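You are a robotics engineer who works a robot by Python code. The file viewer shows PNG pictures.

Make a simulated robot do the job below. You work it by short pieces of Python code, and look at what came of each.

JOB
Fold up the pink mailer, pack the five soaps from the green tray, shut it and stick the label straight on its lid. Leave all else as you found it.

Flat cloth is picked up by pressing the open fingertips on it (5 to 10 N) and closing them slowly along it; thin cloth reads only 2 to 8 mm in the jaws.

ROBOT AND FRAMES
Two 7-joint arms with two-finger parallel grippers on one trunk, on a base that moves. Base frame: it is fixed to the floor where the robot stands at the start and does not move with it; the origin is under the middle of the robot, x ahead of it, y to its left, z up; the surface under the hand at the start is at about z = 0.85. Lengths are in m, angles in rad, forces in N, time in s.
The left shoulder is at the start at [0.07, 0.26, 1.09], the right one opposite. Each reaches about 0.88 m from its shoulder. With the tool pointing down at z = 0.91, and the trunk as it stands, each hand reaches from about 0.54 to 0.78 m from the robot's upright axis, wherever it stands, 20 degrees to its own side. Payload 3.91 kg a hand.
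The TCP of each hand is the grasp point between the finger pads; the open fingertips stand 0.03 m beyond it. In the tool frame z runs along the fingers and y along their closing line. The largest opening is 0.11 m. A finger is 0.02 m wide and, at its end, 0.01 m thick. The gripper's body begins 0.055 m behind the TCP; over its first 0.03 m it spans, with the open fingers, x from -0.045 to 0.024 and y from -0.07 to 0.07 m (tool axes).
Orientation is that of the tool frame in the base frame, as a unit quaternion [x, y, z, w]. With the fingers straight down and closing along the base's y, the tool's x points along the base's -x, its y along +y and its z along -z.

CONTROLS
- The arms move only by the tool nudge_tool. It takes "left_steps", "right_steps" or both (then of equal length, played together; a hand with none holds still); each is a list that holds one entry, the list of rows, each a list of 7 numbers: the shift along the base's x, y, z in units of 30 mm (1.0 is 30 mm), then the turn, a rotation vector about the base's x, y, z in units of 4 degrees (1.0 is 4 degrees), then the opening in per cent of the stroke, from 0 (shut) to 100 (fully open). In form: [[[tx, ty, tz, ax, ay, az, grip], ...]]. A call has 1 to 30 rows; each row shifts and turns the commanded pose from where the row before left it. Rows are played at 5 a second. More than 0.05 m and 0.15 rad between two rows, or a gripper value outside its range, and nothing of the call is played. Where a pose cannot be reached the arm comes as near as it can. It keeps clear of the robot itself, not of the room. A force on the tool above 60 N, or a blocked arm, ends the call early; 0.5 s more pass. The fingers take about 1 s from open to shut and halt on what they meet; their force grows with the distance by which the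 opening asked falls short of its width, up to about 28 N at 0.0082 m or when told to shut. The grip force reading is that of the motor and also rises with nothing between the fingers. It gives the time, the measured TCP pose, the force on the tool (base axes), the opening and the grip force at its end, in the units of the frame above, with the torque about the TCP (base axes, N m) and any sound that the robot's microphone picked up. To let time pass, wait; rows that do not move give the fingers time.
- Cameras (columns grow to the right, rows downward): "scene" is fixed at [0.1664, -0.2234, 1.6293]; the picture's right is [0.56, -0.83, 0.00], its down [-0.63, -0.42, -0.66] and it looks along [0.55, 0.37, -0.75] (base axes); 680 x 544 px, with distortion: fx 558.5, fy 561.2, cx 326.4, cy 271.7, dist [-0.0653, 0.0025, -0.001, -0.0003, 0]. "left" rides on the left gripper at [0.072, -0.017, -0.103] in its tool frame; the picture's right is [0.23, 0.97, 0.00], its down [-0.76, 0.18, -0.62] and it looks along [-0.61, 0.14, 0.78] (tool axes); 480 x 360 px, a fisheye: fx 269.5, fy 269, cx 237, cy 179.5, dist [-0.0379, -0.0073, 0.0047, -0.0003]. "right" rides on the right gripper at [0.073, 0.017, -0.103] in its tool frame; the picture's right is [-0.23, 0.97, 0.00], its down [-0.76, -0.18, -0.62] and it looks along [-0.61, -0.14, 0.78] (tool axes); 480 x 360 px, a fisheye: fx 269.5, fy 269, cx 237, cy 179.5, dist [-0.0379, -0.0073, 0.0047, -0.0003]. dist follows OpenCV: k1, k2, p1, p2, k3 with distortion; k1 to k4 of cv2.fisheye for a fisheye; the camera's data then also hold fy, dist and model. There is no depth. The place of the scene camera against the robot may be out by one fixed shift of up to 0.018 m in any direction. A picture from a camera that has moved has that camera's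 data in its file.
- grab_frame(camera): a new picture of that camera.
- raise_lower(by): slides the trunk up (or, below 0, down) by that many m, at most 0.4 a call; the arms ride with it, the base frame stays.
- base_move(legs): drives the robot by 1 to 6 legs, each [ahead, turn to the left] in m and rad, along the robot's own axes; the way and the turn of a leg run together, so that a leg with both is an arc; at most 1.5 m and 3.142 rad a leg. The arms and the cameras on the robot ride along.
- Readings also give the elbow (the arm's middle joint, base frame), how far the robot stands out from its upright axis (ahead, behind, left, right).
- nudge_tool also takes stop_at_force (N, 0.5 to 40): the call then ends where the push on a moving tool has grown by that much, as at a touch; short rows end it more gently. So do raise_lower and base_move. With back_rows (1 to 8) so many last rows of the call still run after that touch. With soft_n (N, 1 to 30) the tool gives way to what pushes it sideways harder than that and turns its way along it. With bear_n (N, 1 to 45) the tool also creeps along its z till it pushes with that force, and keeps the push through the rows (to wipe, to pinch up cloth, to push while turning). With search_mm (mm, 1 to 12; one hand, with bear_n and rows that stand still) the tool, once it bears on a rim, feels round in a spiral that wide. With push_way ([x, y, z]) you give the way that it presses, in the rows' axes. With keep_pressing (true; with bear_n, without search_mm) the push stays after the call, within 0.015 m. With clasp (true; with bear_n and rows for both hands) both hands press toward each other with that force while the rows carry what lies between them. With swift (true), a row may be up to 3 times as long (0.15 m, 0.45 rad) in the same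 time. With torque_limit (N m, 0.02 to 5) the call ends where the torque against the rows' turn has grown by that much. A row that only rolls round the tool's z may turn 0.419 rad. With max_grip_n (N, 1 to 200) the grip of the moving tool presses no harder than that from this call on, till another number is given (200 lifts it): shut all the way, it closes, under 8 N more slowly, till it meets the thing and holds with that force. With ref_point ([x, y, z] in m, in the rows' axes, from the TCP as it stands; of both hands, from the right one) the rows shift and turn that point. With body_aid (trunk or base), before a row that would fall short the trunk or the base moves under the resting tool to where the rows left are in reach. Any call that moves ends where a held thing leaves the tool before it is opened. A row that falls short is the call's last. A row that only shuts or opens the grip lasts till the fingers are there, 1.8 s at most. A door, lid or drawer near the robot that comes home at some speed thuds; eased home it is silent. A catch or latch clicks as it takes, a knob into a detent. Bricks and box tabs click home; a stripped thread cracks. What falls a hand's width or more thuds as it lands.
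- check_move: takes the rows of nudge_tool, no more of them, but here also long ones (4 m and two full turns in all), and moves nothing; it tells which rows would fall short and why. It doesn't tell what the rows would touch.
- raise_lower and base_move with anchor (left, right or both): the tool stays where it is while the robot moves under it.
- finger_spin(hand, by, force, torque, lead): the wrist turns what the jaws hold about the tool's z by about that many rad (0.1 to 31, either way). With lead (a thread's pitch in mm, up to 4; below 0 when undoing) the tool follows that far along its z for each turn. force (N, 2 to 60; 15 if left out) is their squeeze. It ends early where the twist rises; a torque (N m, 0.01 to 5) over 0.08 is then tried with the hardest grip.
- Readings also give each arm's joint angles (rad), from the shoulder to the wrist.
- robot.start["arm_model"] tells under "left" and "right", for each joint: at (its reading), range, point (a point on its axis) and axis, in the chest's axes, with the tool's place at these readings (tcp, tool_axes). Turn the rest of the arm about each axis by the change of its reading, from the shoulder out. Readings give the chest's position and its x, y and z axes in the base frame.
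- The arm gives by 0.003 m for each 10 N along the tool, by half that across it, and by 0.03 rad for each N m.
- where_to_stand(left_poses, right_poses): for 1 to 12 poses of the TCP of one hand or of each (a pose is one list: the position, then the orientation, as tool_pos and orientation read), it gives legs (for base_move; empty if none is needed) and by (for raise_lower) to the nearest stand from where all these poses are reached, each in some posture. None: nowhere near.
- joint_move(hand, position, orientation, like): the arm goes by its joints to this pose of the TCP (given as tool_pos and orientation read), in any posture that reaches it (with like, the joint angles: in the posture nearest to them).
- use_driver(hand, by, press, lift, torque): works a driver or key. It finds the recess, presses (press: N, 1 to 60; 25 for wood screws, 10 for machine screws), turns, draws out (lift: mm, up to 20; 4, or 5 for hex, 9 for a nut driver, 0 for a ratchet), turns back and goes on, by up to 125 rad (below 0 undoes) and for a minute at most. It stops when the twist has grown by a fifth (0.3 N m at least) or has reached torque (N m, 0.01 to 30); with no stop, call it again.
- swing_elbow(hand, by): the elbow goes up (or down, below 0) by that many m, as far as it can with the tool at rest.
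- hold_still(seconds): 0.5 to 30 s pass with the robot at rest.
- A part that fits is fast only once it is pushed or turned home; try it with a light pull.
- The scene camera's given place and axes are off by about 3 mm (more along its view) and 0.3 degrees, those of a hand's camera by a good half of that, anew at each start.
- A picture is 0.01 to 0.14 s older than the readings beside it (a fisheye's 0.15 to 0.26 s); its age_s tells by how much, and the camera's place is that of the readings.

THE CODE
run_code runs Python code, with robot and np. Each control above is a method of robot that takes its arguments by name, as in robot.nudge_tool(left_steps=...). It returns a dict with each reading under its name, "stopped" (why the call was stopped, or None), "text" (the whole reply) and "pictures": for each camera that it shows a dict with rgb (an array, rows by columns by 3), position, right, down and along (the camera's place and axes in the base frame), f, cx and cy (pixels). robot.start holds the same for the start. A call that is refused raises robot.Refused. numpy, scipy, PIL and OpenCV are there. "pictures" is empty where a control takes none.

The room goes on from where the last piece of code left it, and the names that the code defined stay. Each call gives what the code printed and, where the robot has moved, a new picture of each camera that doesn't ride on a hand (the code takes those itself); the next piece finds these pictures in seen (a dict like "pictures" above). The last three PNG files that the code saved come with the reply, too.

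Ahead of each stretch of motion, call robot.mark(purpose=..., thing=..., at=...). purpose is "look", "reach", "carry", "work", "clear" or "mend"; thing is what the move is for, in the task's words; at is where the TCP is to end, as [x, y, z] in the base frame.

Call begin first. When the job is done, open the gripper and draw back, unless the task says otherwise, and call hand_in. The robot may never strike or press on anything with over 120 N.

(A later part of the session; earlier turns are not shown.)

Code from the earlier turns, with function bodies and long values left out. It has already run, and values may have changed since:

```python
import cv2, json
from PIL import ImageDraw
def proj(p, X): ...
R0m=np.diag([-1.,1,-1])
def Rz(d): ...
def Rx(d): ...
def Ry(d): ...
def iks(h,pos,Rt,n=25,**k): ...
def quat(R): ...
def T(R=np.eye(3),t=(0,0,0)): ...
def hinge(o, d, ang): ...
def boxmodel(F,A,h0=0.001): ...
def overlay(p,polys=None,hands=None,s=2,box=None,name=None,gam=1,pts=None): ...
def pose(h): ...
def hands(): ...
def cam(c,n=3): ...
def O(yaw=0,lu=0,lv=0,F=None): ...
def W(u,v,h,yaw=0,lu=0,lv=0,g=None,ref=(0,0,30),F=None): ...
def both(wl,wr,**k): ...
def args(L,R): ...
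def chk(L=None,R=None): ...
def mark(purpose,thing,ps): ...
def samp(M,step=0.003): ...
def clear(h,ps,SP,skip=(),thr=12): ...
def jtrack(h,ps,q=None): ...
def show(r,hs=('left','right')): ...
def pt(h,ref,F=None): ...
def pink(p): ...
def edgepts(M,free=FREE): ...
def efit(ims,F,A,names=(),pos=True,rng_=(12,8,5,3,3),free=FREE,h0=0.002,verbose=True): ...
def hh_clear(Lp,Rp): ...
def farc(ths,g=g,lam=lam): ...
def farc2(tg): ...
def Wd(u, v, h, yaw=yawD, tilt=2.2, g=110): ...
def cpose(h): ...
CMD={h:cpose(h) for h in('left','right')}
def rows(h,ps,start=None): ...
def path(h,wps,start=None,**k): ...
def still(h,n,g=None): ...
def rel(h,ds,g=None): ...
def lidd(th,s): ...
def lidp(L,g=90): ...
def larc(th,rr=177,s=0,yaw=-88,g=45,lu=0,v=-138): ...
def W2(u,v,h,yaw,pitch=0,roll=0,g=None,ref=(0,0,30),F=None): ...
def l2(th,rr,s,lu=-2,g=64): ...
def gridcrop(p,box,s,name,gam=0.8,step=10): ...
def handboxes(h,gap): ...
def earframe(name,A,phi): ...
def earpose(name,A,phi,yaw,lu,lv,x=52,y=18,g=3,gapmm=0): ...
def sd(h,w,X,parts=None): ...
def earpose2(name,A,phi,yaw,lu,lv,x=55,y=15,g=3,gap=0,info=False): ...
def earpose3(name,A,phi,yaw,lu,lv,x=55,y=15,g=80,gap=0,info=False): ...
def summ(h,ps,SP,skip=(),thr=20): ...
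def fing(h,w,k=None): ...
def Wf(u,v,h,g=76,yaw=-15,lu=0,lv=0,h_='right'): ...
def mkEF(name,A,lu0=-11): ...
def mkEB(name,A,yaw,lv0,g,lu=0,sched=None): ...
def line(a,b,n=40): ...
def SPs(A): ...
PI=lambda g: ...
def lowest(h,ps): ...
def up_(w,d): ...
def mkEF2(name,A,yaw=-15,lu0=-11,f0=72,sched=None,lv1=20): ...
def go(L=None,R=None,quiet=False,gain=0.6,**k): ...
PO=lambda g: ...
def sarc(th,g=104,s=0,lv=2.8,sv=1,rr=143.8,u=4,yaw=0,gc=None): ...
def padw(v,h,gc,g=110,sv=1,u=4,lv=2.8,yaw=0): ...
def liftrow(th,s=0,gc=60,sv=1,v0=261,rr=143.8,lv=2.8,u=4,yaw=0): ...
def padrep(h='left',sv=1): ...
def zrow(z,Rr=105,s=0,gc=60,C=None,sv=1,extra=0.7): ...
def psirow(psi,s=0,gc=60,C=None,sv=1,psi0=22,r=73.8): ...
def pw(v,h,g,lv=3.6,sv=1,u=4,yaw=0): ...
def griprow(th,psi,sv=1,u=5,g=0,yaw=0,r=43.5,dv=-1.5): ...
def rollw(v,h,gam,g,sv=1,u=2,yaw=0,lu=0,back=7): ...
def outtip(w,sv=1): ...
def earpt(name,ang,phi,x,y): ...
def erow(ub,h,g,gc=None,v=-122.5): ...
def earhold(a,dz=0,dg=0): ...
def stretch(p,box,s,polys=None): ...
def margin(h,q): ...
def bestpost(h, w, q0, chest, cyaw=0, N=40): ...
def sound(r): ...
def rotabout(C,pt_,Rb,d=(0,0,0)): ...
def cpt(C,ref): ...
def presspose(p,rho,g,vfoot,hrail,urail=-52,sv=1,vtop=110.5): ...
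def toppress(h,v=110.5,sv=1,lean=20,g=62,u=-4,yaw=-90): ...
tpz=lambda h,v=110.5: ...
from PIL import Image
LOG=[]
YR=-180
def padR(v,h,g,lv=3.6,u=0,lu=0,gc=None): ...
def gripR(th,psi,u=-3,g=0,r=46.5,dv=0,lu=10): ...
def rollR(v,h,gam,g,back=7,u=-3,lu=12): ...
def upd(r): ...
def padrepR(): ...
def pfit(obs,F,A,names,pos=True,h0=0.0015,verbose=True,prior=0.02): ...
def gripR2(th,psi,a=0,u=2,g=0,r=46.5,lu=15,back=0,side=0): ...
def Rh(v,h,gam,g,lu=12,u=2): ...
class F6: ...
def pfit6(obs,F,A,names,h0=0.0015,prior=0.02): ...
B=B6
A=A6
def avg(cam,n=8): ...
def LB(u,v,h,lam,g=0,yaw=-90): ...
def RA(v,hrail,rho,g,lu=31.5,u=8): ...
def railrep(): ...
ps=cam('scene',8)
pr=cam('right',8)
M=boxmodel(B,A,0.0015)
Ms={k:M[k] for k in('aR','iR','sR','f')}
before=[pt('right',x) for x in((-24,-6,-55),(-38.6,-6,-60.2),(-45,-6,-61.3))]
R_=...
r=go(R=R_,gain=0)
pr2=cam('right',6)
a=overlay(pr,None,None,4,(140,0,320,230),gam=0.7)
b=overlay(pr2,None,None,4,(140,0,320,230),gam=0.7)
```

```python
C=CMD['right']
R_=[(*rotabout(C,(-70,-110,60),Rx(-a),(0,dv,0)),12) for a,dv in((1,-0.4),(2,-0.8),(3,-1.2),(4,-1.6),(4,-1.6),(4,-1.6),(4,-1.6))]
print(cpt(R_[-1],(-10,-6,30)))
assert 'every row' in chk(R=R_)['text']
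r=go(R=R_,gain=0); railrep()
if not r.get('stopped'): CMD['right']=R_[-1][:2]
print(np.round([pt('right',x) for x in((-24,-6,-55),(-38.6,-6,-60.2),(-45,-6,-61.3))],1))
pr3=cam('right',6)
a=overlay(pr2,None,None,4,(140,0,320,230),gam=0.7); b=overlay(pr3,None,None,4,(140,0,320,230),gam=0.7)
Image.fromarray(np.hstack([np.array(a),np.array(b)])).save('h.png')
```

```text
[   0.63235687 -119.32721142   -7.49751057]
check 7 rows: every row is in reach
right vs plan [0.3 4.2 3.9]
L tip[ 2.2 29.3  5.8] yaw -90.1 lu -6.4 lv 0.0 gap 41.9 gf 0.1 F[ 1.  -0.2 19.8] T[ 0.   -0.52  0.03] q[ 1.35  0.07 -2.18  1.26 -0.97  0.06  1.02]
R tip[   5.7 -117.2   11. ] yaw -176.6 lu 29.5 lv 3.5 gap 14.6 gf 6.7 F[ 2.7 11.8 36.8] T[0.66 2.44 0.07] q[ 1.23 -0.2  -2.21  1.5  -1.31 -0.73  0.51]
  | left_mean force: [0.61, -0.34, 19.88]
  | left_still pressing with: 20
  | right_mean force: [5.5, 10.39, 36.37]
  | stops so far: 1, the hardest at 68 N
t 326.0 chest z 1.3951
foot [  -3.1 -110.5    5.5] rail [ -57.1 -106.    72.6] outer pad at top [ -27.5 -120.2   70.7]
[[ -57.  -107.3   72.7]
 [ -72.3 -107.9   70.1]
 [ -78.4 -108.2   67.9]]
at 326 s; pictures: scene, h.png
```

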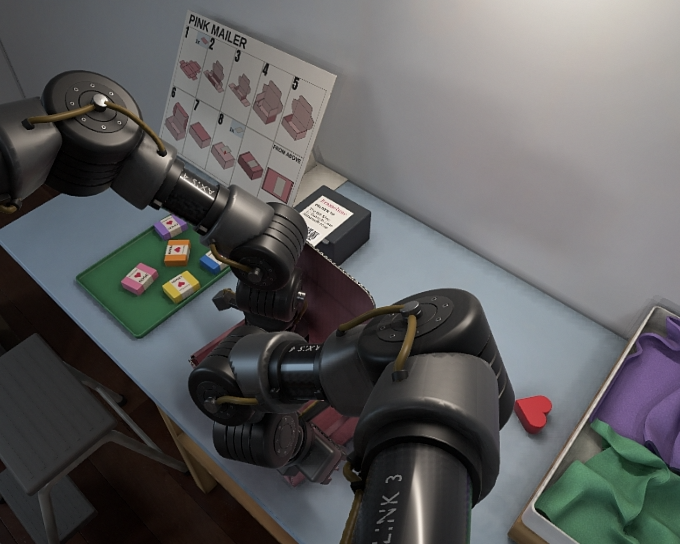

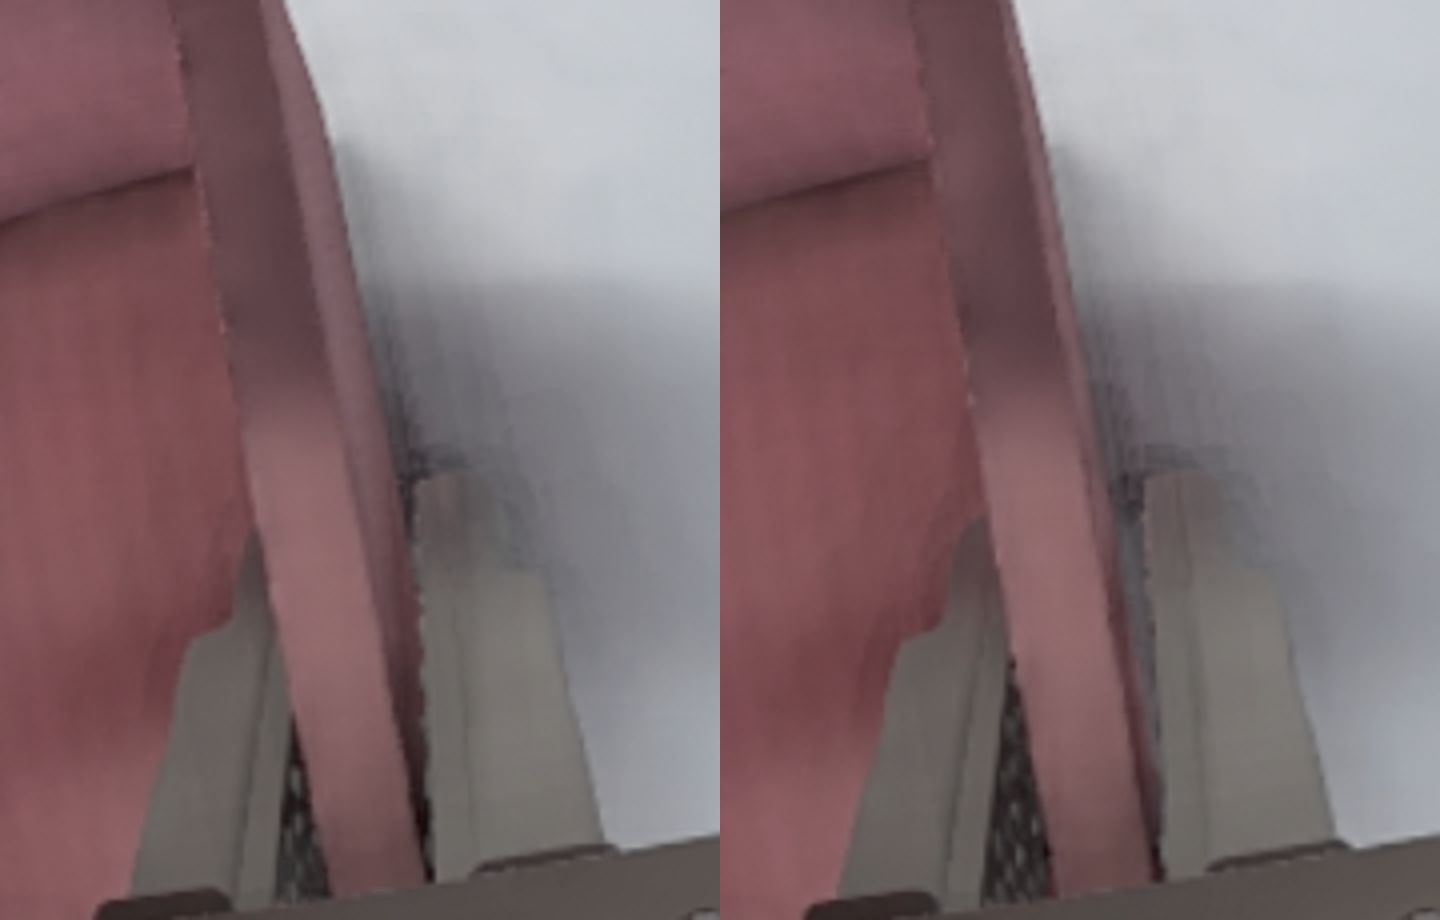

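```python
R_=[(*rotabout(C,(-70,-110,60),Rx(-a),(0,dv,dh)),12) for a,dv,dh in((3,-1.2,-1),(2,-0.8,-2),(2,-0.8,-3.2),(2,-0.8,-4.4),(2,-0.8,-4.4),(2,-0.8,-4.4),(2,-0.8,-4.4))]
assert 'every row' in chk(R=R_)['text']
r=go(R=R_,gain=0); railrep()
if not r.get('stopped'): CMD['right']=R_[-1][:2]
print(np.round([pt('right',x) for x in((-24,-6,-55),(-38.6,-6,-60.2),(-45,-6,-61.3))],1))
pr4=cam('right',6)
a=overlay(pr3,None,None,4,(140,0,320,230),gam=0.7); b=overlay(pr4,None,None,4,(140,0,320,230),gam=0.7)
Image.fromarray(np.hstack([np.array(a),np.array(b)])).save('h.png')
```

```text
check 7 rows: every row is in reach
right vs plan [0.5 3.1 4.4]
L tip[ 2.7 29.9  5. ] yaw -90.1 lu -6.3 lv 0.0 gap 42.0 gf 0.0 F[ 1.3  0.7 19.1] T[-0.04 -0.52  0.02] q[ 1.34  0.07 -2.18  1.26 -0.97  0.06  1.01]
R tip[   5.  -116.2   10.2] yaw -177.4 lu 29.0 lv 2.7 gap 13.1 gf 3.6 F[ 3.1  8.7 50.2] T[ 0.29  2.79 -0.13] q[ 1.23 -0.18 -2.21  1.51 -1.28 -0.73  0.5 ]
  | left_mean force: [2.14, 0.0, 19.7]
  | left_still pressing with: 20
  | right_mean force: [5.14, 8.28, 50.0]
  | stops so far: 1, the hardest at 68 N
t 327.5 chest z 1.394
foot [  -3.8 -110.1    5. ] rail [ -57.3 -106.7   72.4] outer pad at top [ -27.9 -119.5   70. ]
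[[ -57.3 -107.3   72.5]
 [ -72.6 -107.7   69.9]
 [ -78.7 -107.9   67.8]]
at 328 s; pictures: scene, h.png
```

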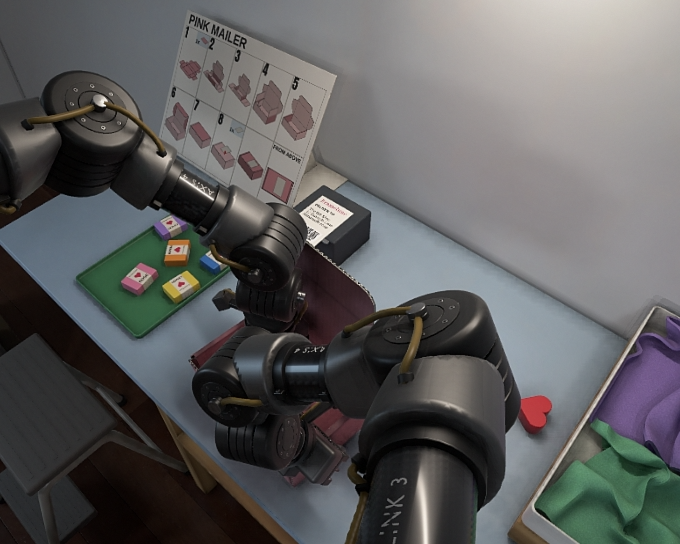

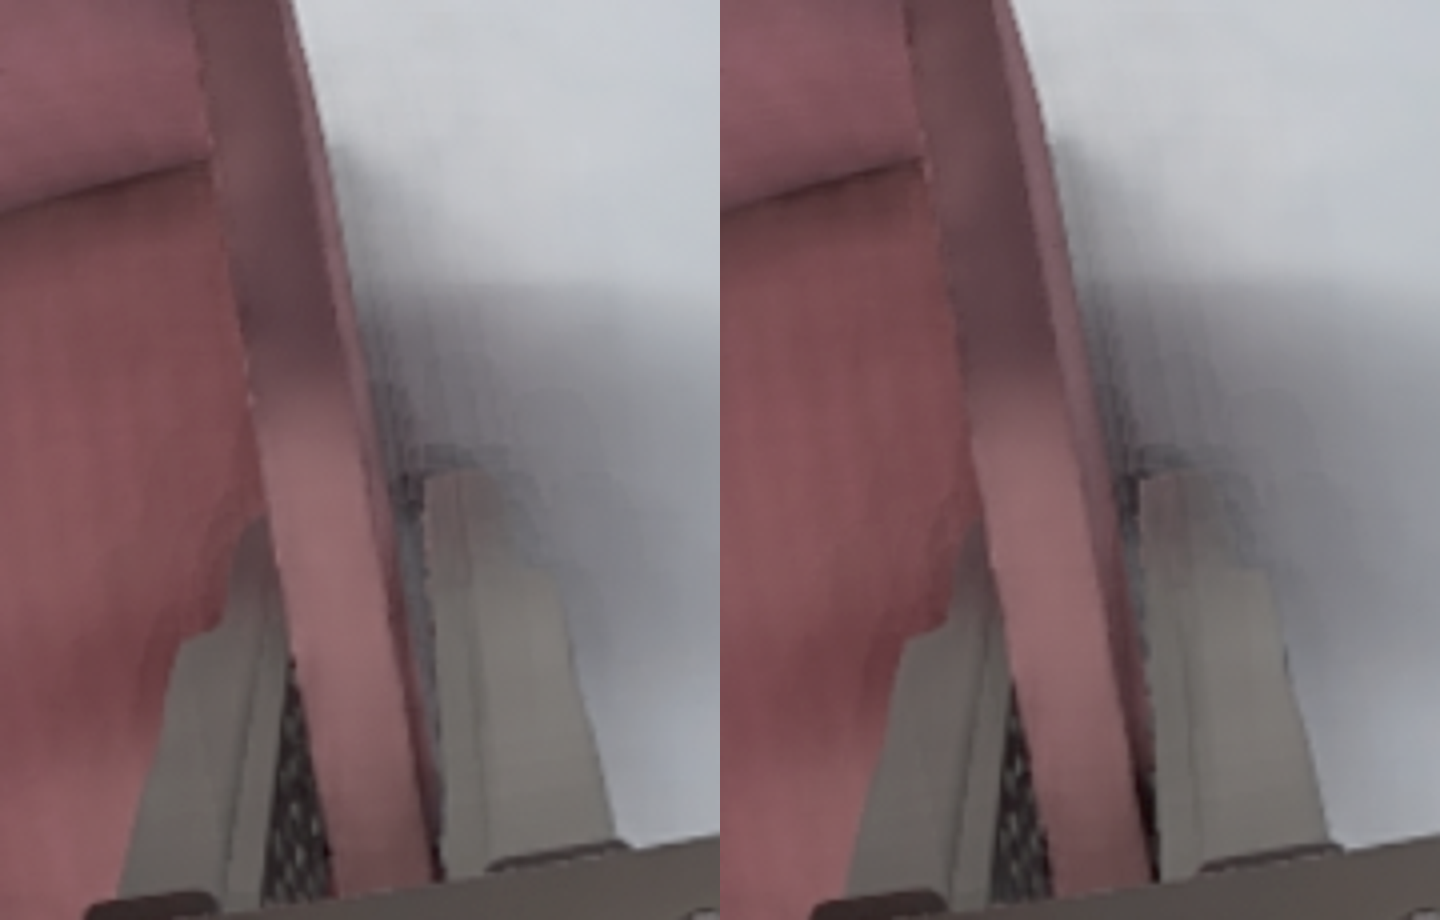

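```python
R_=[RA(v,h,rho,g,lu=lu,u=9) for v,h,rho,g,lu in((114,58,4,12,32.5),(112,66,3.5,12,32),(110,74,3,12,31),(108,81,3,16,30),(103,87,2,26,28))]
def Rtop(v,h,g=16,lu=16,u=0,rho=0):
    R=B.R@Rx(-rho)@Ry(-lu)@Rz(YR)@R0m
    return (B.w(np.array([u,-v,h])/1000.)-R@np.array([-10,-g/2,30])/1000.,R,g)
R_+=path('right',[Rtop(99,50,26,22,0),Rtop(101,80,26,17,-4),Rtop(108,86,26,16,-5)],start=R_[-1],v=0.022)
print(len(R_),summ('right',R_[5:],SPs(A),thr=15),hh_clear(still('left',len(R_)),R_),jtrack('right',R_))
assert 'every row' in chk(R=R_)['text']
mark('clear','right side wall of the pink mailer',R_)
r=go(R=R_,gain=1.0)
pr=cam('right',6); ps=cam('scene',6); M=boxmodel(B,A,0.0015)
a=overlay(pr,None,None,2,None,gam=0.6); b=overlay(pr,M,None,2,None,gam=0.6)
Image.fromarray(np.hstack([np.array(a),np.array(b)])).save('h.png')
overlay(ps,None,None,4,(170,290,400,510),'s.png',gam=0.6)
```

```text
11 {'eFR': (12.0, 'tip', 0), 'eBR': (11.5, 'tip', 2), 'sR': (8.5, 'tip', 2), 'aR': (8.5, 'tip', 2), 'iR': (7.7, 'tip', 0)} (np.float64(32.3), 'motor', 'body') (array([ 1.42, -0.01, -2.02,  1.75, -1.28, -0.48,  0.46]), np.float64(0.0002))
check 11 rows: every row is in reach
right vs plan [-0.1 -1.3 -0.6]
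L tip[ 3.  28.6  6. ] yaw -90.1 lu -6.7 lv -0.0 gap 41.7 gf 0.0 F[-1.3  1.4 21.9] T[-0.   -0.5   0.06] q[ 1.34  0.07 -2.18  1.26 -0.97  0.06  1.01]
R tip[   4.5 -122.1   88.2] yaw 180.0 lu 16.0 lv -0.3 gap 26.1 gf 0.1 F[ 0.1 -0.3  0.3] T[ 0.   -0.02  0.02] q[ 1.44 -0.03 -2.08  1.76 -1.22 -0.47  0.48]
  | left_still pressing with: 20
  | stops so far: 1, the hardest at 68 N
t 330.9 chest z 1.397
at 331 s; pictures: scene, h.png, s.png
```

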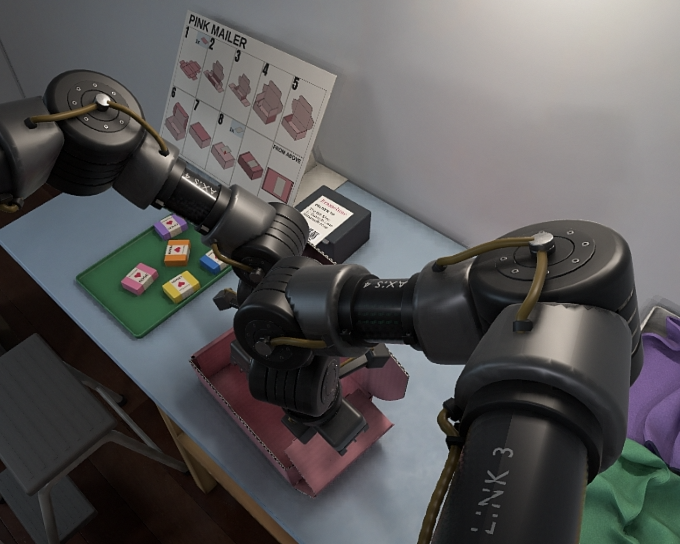

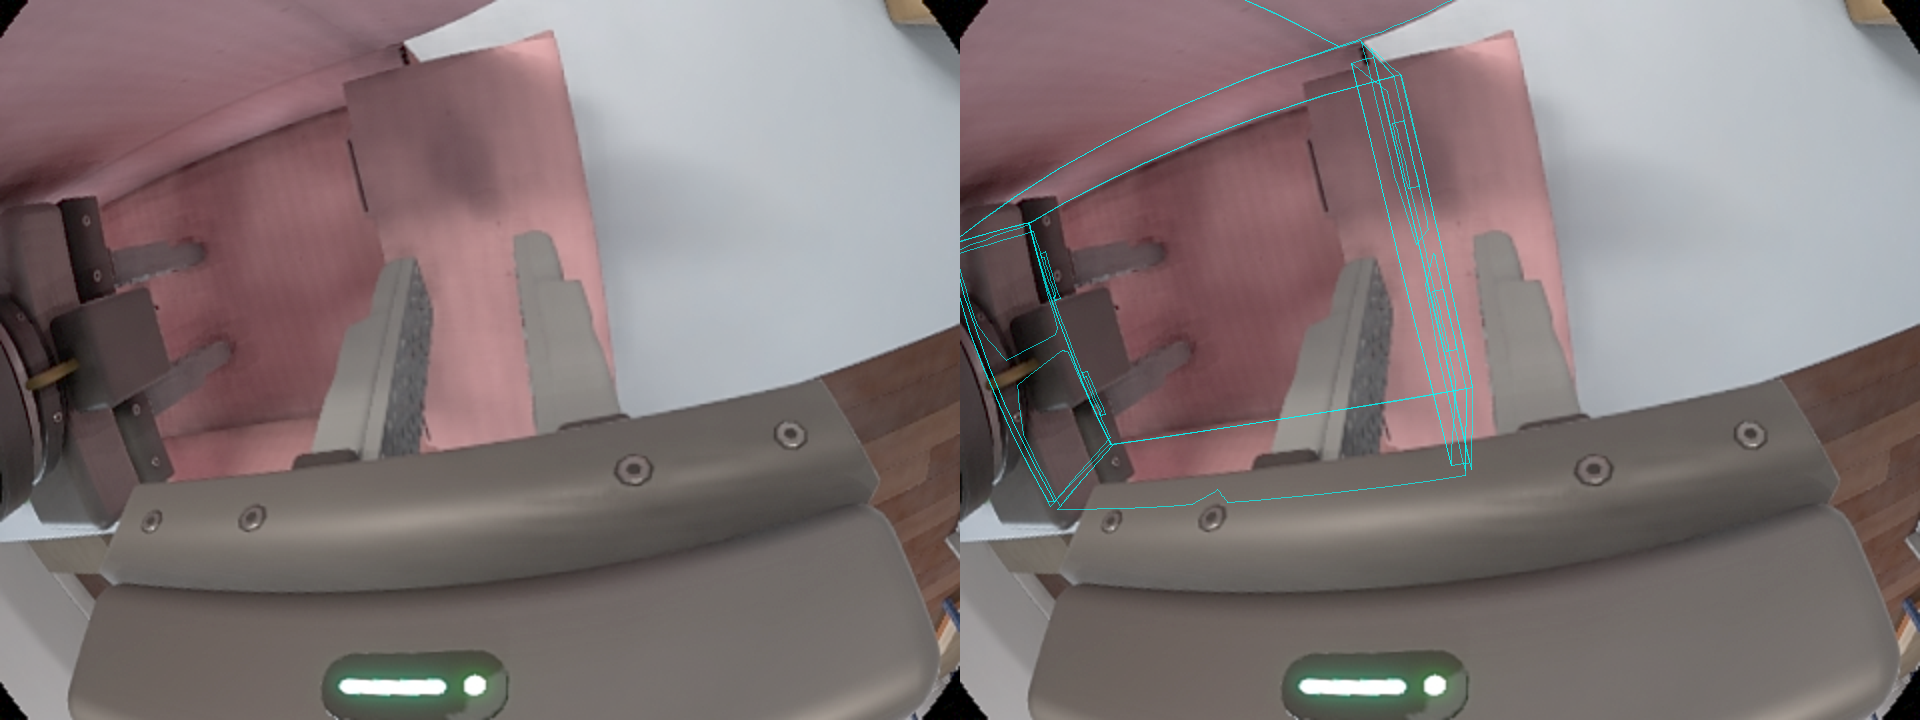

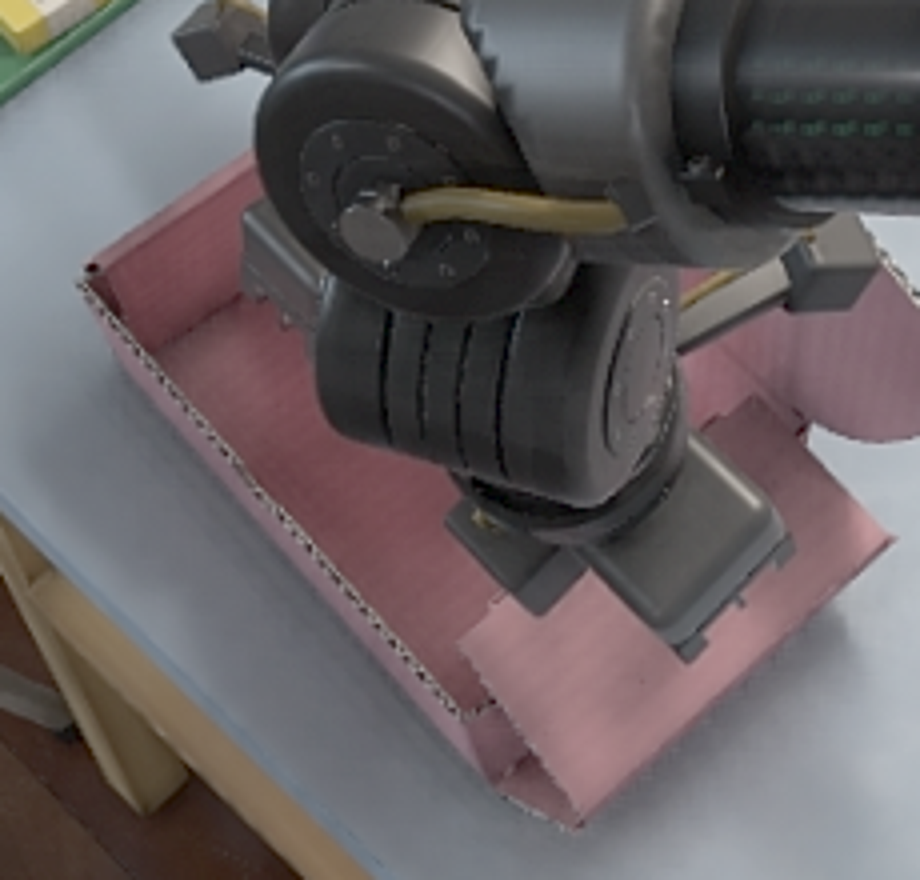

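```python
obs=[(pr,('iR',10),(172,42.5)),(pr,('iR',11),(275,16.5)),(pr,('eBR',5),(201.5,22)),(ps,('iR',1),(170+461/4-.5,290+638/4-.5)),(ps,('sR',1),(170+578/4-.5,290+828/4-.5)),(ps,('sR',2),(170+893/4-.5,290+541/4-.5)),(ps,('sR',0),(170+497/4-.5,290+790/4-.5)),(ps,('f',5),(170+465/4-.5,290+715/4-.5)),(ps,('f',1),(170+82/4-.5,290+285/4-.5)),(ps,('iR',10),(170+755/4-.5,290+397/4-.5))]
B7,A7=pfit(obs,B,dict(A,sR=55,aR=40,bR=70),['f','b','sR','aR','bR'])
M=boxmodel(B7,A7,0.0015)
for k in('iR','sR'): print(k,(B.l(M[k])*1000).round(0).tolist())
print(pt('right',(-10,-13,30)),pt('right',(-10,13,30)),pt('right',(-10,23,30)))
overlay(pr,M,None,2,None,'h.png',gam=0.6)
pl=cam('left',6); overlay(pl,None,None,2,None,'l.png',gam=0.6)
```

```text
off [-0.1 -0.9  0. ] dyaw 0.23 {'f': np.float64(86.6), 'b': np.float64(88.3), 'sR': np.float64(50.2), 'aR': np.float64(57.8), 'bR': np.float64(59.7)} res [[-0.4, -1.4], [0.4, -0.6], [0.2, -0.1], [-2.0, 2.2], [-0.3, 0.9], [0.2, -0.3], [-0.8, 0.0], [0.6, 0.4], [-1.7, -2.0], [-1.5, -0.3]]
iR [[-71.0, -160.0, 62.0], [-68.0, -95.0, 76.0], [-52.0, -95.0, 76.0], [-51.0, -93.0, 77.0], [-27.0, -93.0, 77.0], [-26.0, -95.0, 76.0], [26.0, -95.0, 76.0], [27.0, -93.0, 77.0], [51.0, -92.0, 77.0], [52.0, -95.0, 76.0], [69.0, -95.0, 76.0], [72.0, -160.0, 62.0]]
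sR [[-74.0, -118.0, 1.0], [-74.0, -163.0, 55.0], [75.0, -162.0, 55.0], [75.0, -117.0, 1.0]]
[  -5.1106595  -109.10460165   85.46934703] [  -5.08426252 -135.10429225   85.34528201] [  -5.07410984 -145.10417325   85.2975647 ]
at 331 s; pictures: h.png, l.png
```

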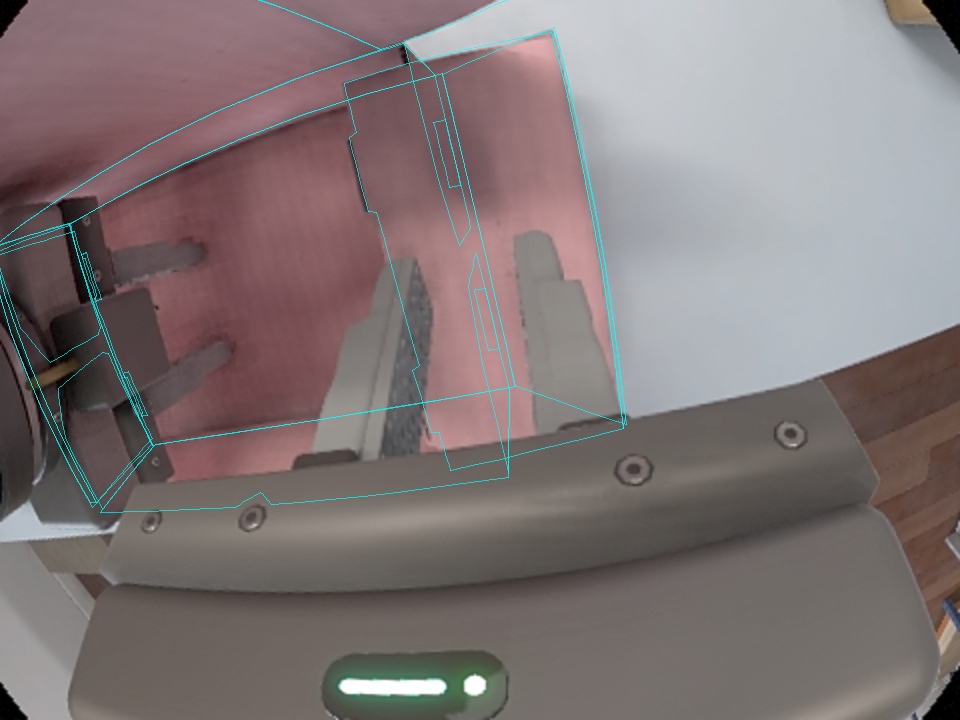

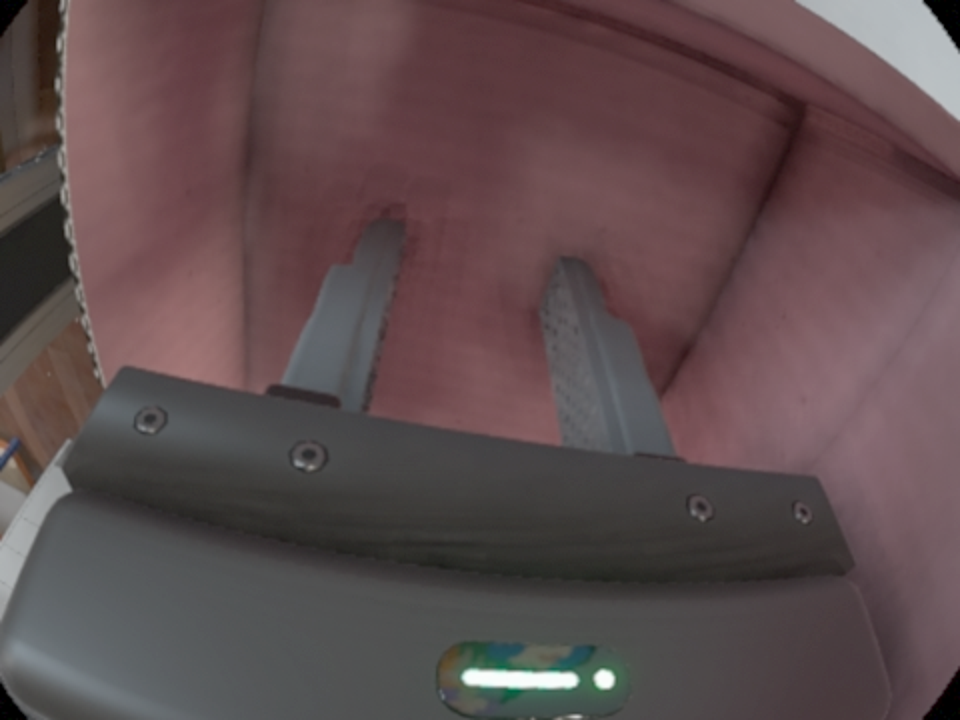

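```python
RR=[(118,92,8,36,7,16,-1),(128,89,22,50,7,16,1),(127,84,37,50,7,16,2),(112,84,40,50,7,16,2),(96,84,38,50,7,16,2),(82,78,32,50,5,15,2),(72,68,22,50,2,15,3),(69,57,11,50,0,14,3),(72,47,3,46,0,14,3),(78,40,0,40,0,13,3),(87,36,0,31,0,13,3),(97,37,0,21,0,13,3),(104,43,0,14,0,13,3)]
ws=[rollR(v,h,gm,g,bk,u=u,lu=lu) for v,h,gm,g,bk,lu,u in RR]
gs=[w[2] for w in ws]; gs[8:]=[50,44,36,26,18]
R_=[(w[0],w[1],g) for w,g in zip(ws,gs)]
# split the first turns so that no row turns too far
R_=path('right',R_[:3],w=0.13,ease=False)+R_[3:6]+path('right',R_[6:9],start=R_[5],w=0.13,ease=False)+R_[9:]
wf=Rh(112.6,49,0,10,lu=13,u=3)
R_+=[(wf[0],wf[1],g) for g in(12,0,0,0)]
print(len(R_),[(cpt(w,(0,-w[2]/2,30)).round(0)[1:].tolist(),cpt(w,(0,w[2]/2,30)).round(0)[1:].tolist()) for w in R_])
print(summ('right',R_[:5],samp(M),thr=15),summ('right',R_,SPs(A),thr=15,skip=('iR','sR','aR','eFR','eBR')),hh_clear(still('left',len(R_)),R_),jtrack('right',R_))
chk(R=R_)
def LF(v,h,lam,g=20,u=0): return W(u,v,h,-90,0,lam,g=g,ref=(10,0,30))
wl=[W(2,26,14,-90,-5,2,g=38),LF(0,22,12,28),LF(-32,26,27,22),LF(-62,22,40),LF(-84,12,48),LF(-92,6,50)]
L_=path('left',wl,v=0.025)
print(len(L_),summ('left',L_[1:],SPs(A),thr=15),hh_clear(L_+[LF(-96,2.5,50)],[(wf[0],wf[1],9)]*(len(L_)+1)),jtrack('left',L_))
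```

```text
20 [([-125.0, 91.0], [-160.0, 86.0]), ([-133.0, 90.0], [-174.0, 79.0]), ([-134.0, 86.0], [-181.0, 67.0]), ([-134.0, 83.0], [-177.0, 58.0]), ([-133.0, 80.0], [-173.0, 50.0]), ([-117.0, 80.0], [-156.0, 47.0]), ([-102.0, 80.0], [-141.0, 49.0]), ([-86.0, 75.0], [-129.0, 49.0]), ([-76.0, 70.0], [-122.0, 49.0]), ([-71.0, 63.0], [-119.0, 48.0]), ([-69.0, 56.0], [-118.0, 47.0]), ([-70.0, 47.0], [-120.0, 44.0]), ([-76.0, 40.0], [-120.0, 40.0]), ([-84.0, 36.0], [-121.0, 36.0]), ([-94.0, 37.0], [-120.0, 37.0]), ([-102.0, 43.0], [-120.0, 43.0]), ([-107.0, 49.0], [-119.0, 49.0]), ([-113.0, 49.0], [-113.0, 49.0]), ([-113.0, 49.0], [-113.0, 49.0]), ([-113.0, 49.0], [-113.0, 49.0])]
{'sR': (11.5, 'tip', 4), 'aR': (11.5, 'tip', 4), 'iR': (9.6, 'tip', 4)} {'dR': (3.0, 'cam', 16), 'lid': (3.4, 'cam', 12), 'tuck': (9.6, 'cam', 12)} (np.float64(18.9), 'motor', 'body2') (array([ 1.31, -0.01, -2.  ,  1.61, -1.22, -0.49,  0.31]), np.float64(0.0001))
check 20 rows: every row is in reach
10 {'base': (4.5, 'tip', 8), 'lid': (8.2, 'body2', 0), 'tuck': (7.0, 'wrist', 0), 'aL': (7.3, 'cam', 6), 'iL': (7.3, 'cam', 6), 'eFL': (13.6, 'cam', 6), 'sL': (13.9, 'cam', 6), 'eFR': (8.7, 'tip', 8), 'eBR': (8.8, 'tip', 8), 'iR': (5.1, 'tip', 8), 'sR': (11.8, 'tip', 8)} (np.float64(7.7), 'motor', 'body') (array([ 1.07,  0.31, -1.95,  1.27, -0.36,  0.37,  0.73]), np.float64(0.0002))
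at 331 s; pictures: scene
```

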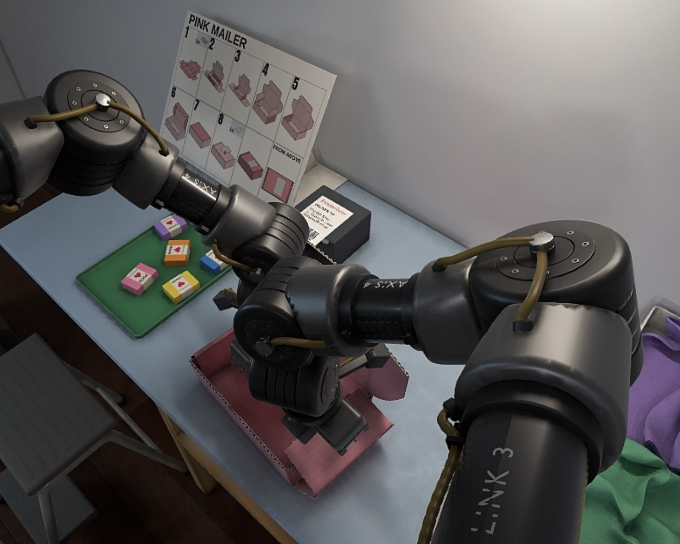

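```python
RR=[(118,92,8,36,7,16,-1),(128,89,22,50,7,16,0),(127,84,37,50,7,16,0),(112,84,40,50,7,16,0),(96,84,38,50,7,16,0),(82,78,32,50,5,16,0),(72,68,22,50,2,16,0),(69,57,11,50,0,16,0),(72,48,3,46,0,16,0),(78,41,0,40,0,16,0),(87,37,0,31,0,16,0),(97,39,0,21,0,16,0),(104,46,0,14,0,16,0)]
ws=[rollR(v,h,gm,g,bk,u=u,lu=lu) for v,h,gm,g,bk,lu,u in RR]
gs=[w[2] for w in ws]; gs[8:]=[50,44,36,26,18]
R_=[(w[0],w[1],g) for w,g in zip(ws,gs)]
R_=path('right',R_[:3],w=0.13,ease=False)+R_[3:6]+path('right',R_[6:9],start=R_[5],w=0.13,ease=False)+R_[9:]
wf=Rh(112.8,53,0,10,lu=16,u=0)
R_+=[(wf[0],wf[1],g) for g in(12,0,0,0)]
print(summ('right',R_,SPs(A),thr=15,skip=('iR','sR','aR','eFR','eBR')),hh_clear(L_+[LF(-96,2.5,50)],[(wf[0],wf[1],9)]*(len(L_)+1)))
assert 'every row' in chk(R=R_)['text']
mark('mend','roll the right side wall of the pink mailer over its ears',R_)
r=go(R=R_,gain=0)
if not r.get('stopped'): CMD['right']=R_[-1][:2]
pr=cam('right',5); M=boxmodel(B,A,0.0015)
a=overlay(pr,None,None,2,None,gam=0.6); b=overlay(pr,M,None,2,None,gam=0.6)
Image.fromarray(np.hstack([np.array(a),np.array(b)])).save('h.png')
```

```text
{'dR': (13.2, 'cam', 16), 'lid': (13.5, 'cam', 11)} (np.float64(9.5), 'motor', 'body')
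check 20 rows: every row is in reach
right vs plan [ 0.6 -0.  -2. ]
L tip[ 3.3 28.9  6.1] yaw -90.1 lu -6.7 lv -0.0 gap 41.6 gf 0.1 F[-1.2  1.  20.8] T[ 0.03 -0.43  0.02] q[ 1.35  0.07 -2.18  1.27 -0.98  0.06  1.02]
R tip[   0.4 -113.2   51. ] yaw 179.9 lu 16.0 lv 0.2 gap 8.2 gf 28.0 F[-1.7 -1.5 -0.2] T[-0.15  0.05 -0.06] q[ 1.31 -0.03 -2.    1.64 -1.27 -0.55  0.38]
  | left_mean force: [-0.85, 0.84, 19.49]
  | left_still pressing with: 20
  | right_mean force: [-2.03, -0.72, 0.44]
  | stops so far: 1, the hardest at 68 N
t 335.3 chest z 1.396
at 335 s; pictures: scene, h.png
```

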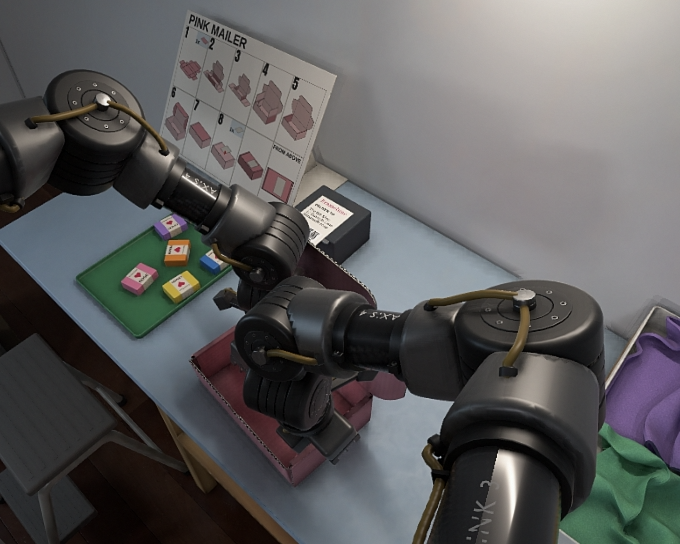

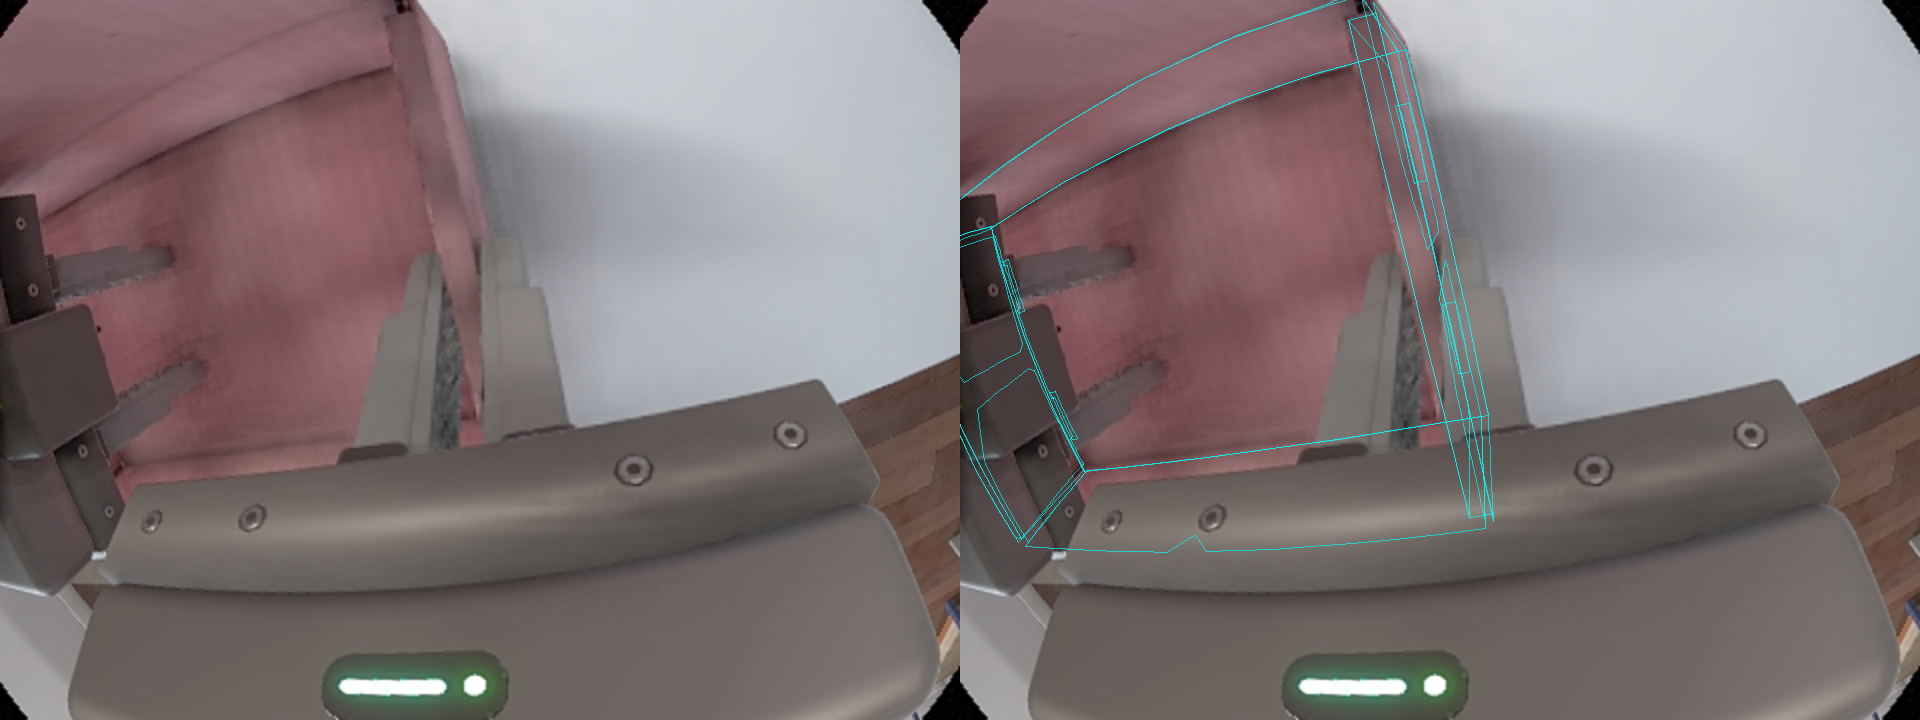

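```python
CMD['left']=cpose('left'); CMD['right']=cpose('right')
wl=[W(2,26,14,-90,-5,2,g=38),LF(0,23,12,28),LF(-33,28,27,20),LF(-63,24,40),LF(-82,14,47),LF(-87,9,50)]
L_=path('left',wl,v=0.025)
print(len(L_),summ('left',L_[1:],SPs(A),thr=15),hh_clear(L_,[(*pose('right'),9)]*len(L_)))
t=chk(L=L_)['text']
if 'every row' in t:
    mark('reach','foot of the right inner wall of the pink mailer',L_)
    r=go(L=L_,gain=1.0); print(pt('left',(10,0,30)),pt('left',(-10,0,30)))
    pl=cam('left',8); M=boxmodel(B,A,0.0015)
    overlay(pl,M,None,2,None,'l.png',gam=0.6)
    stretch(pl,(120,60,380,190),7).save('h.png')
```

```text
10 {'base': (7.5, 'tip', 8), 'lid': (8.5, 'body2', 0), 'tuck': (7.2, 'wrist', 0), 'aL': (10.2, 'cam', 6), 'iL': (10.2, 'cam', 6), 'iR': (9.7, 'tip', 8), 'eFR': (13.7, 'tip', 8), 'eBR': (13.6, 'tip', 8)} (np.float64(8.7), 'motor', 'body')
check 10 rows: every row is in reach
left vs plan [-0.3  1.4 -3.6]
L tip[ -1.  -92.1  13.1] yaw -91.8 lu -2.1 lv 50.1 gap 20.1 gf 0.0 F[0.1 0.4 0.3] T[ 0.03 -0.08  0.01] q[ 1.07  0.32 -1.93  1.27 -0.4   0.39  0.71]
R tip[   1.3 -112.6   51.9] yaw -180.0 lu 16.1 lv 0.0 gap 8.2 gf 28.3 F[ 0.7  1.  -0.5] T[-0.07  0.03  0.  ] q[ 1.31 -0.03 -2.    1.65 -1.27 -0.55  0.38]
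  | stops so far: 1, the hardest at 68 N
t 337.9 chest z 1.3926
[ -1.01351835 -85.66410646   5.39197515] [ -1.08489935 -98.48973504  20.73792432]
at 338 s; pictures: scene, l.png, h.png
```

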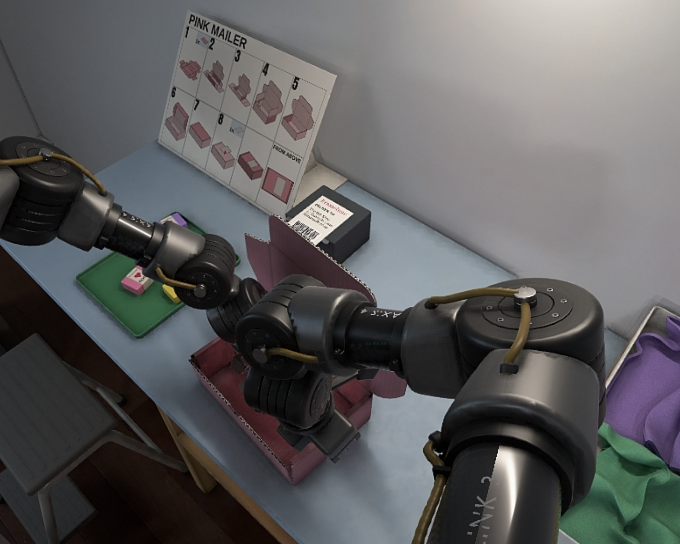

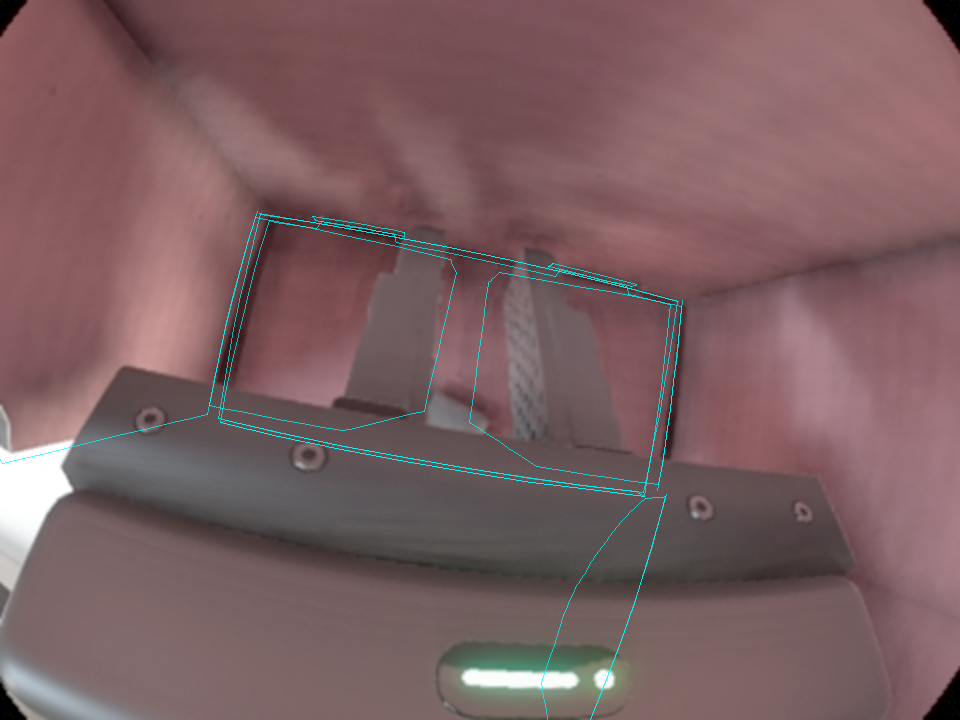

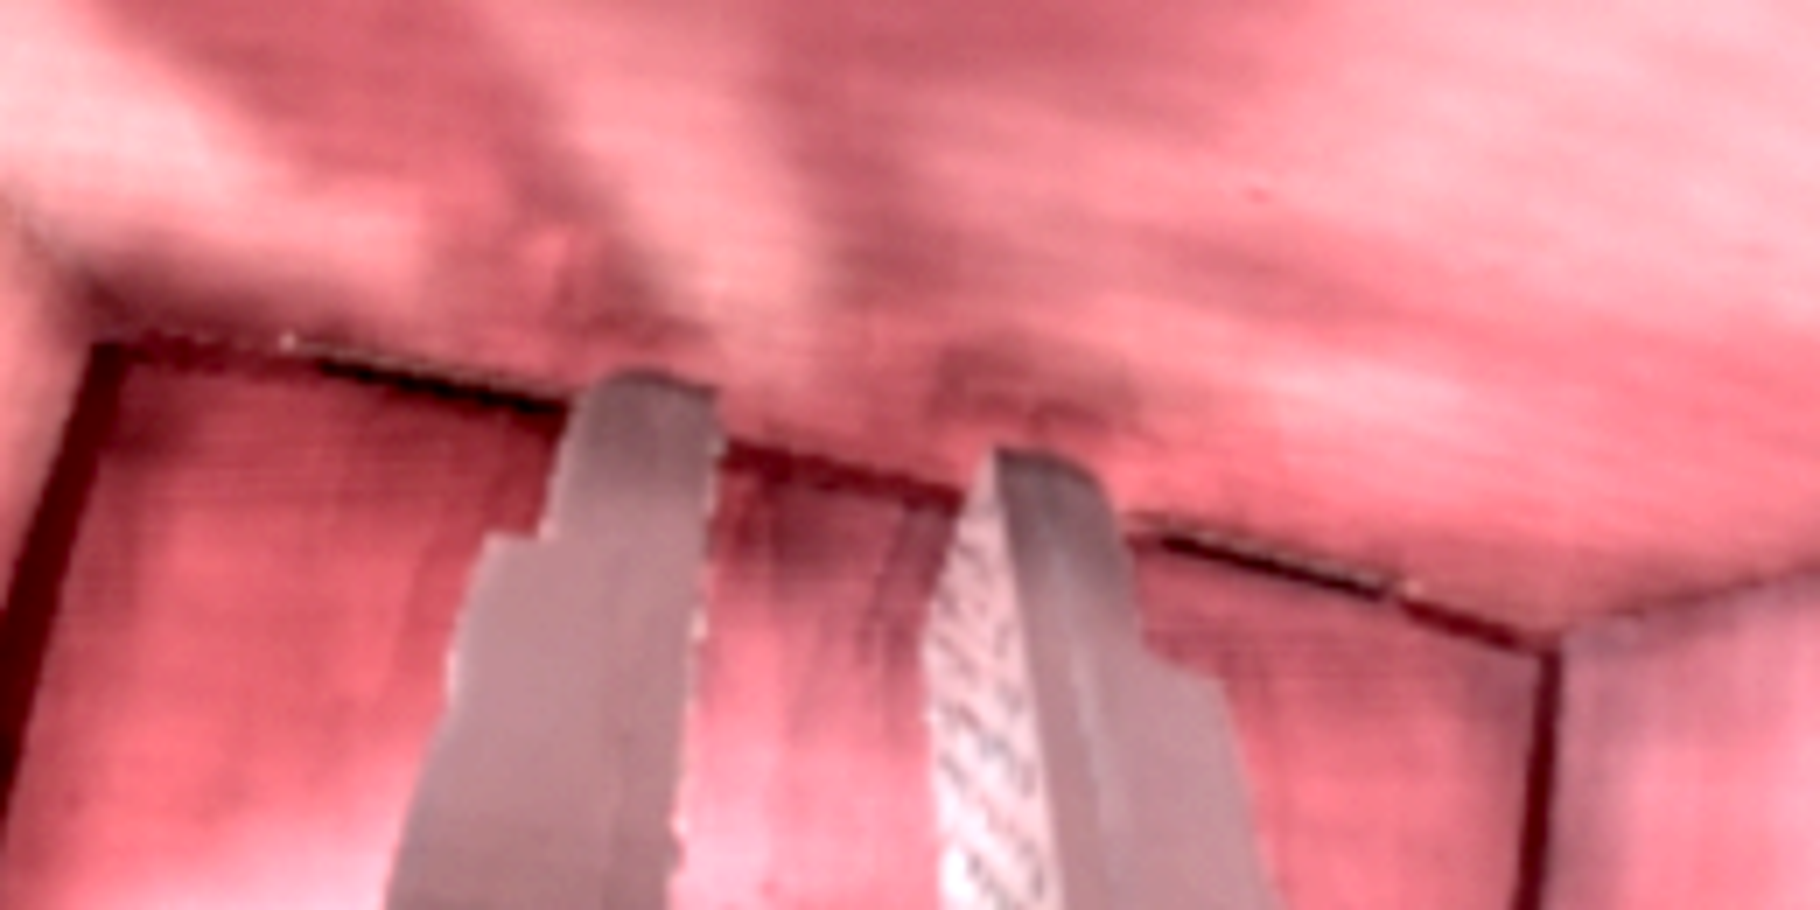

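```python
def wallview(p,v,ur=(-78,78),hr=(-8,22),res=0.085,lab=''):
    us=np.arange(ur[0],ur[1],res); hs=np.arange(hr[1],hr[0],-res); U,H=np.meshgrid(us,hs)
    uv=proj(p,B.w(np.stack([U,np.full_like(U,v),H],-1)/1000.)).astype(np.float32)
    im=cv2.remap(p['rgb'].astype(np.float32),uv[...,0],uv[...,1],cv2.INTER_CUBIC)
    lo,hi=np.percentile(im,0.5),np.percentile(im,97); I=Image.fromarray((np.clip((im-lo)/(hi-lo),0,1)**0.8*255).astype(np.uint8)); D=ImageDraw.Draw(I,'RGBA')
    for h in range(int(np.ceil(hr[0]/5))*5,hr[1],5): y=(hr[1]-h)/res; D.line([(0,y),(40,y)],fill=(255,255,0,255)); D.line([(I.width/2-20,y),(I.width/2+20,y)],fill=(255,255,0,255)); D.text((42,y-5),str(h),fill=(255,255,0))
    D.text((100,5),lab,fill=(255,255,255)); return I
def stack(*Is,name='h.png'): Image.fromarray(np.vstack([np.array(i) for i in Is])).save(name)
pl=cam('left',16); V0=wallview(pl,-108.5,lab='pinched'); V0.save('h.png')
```

```text
at 338 s; pictures: h.png
```

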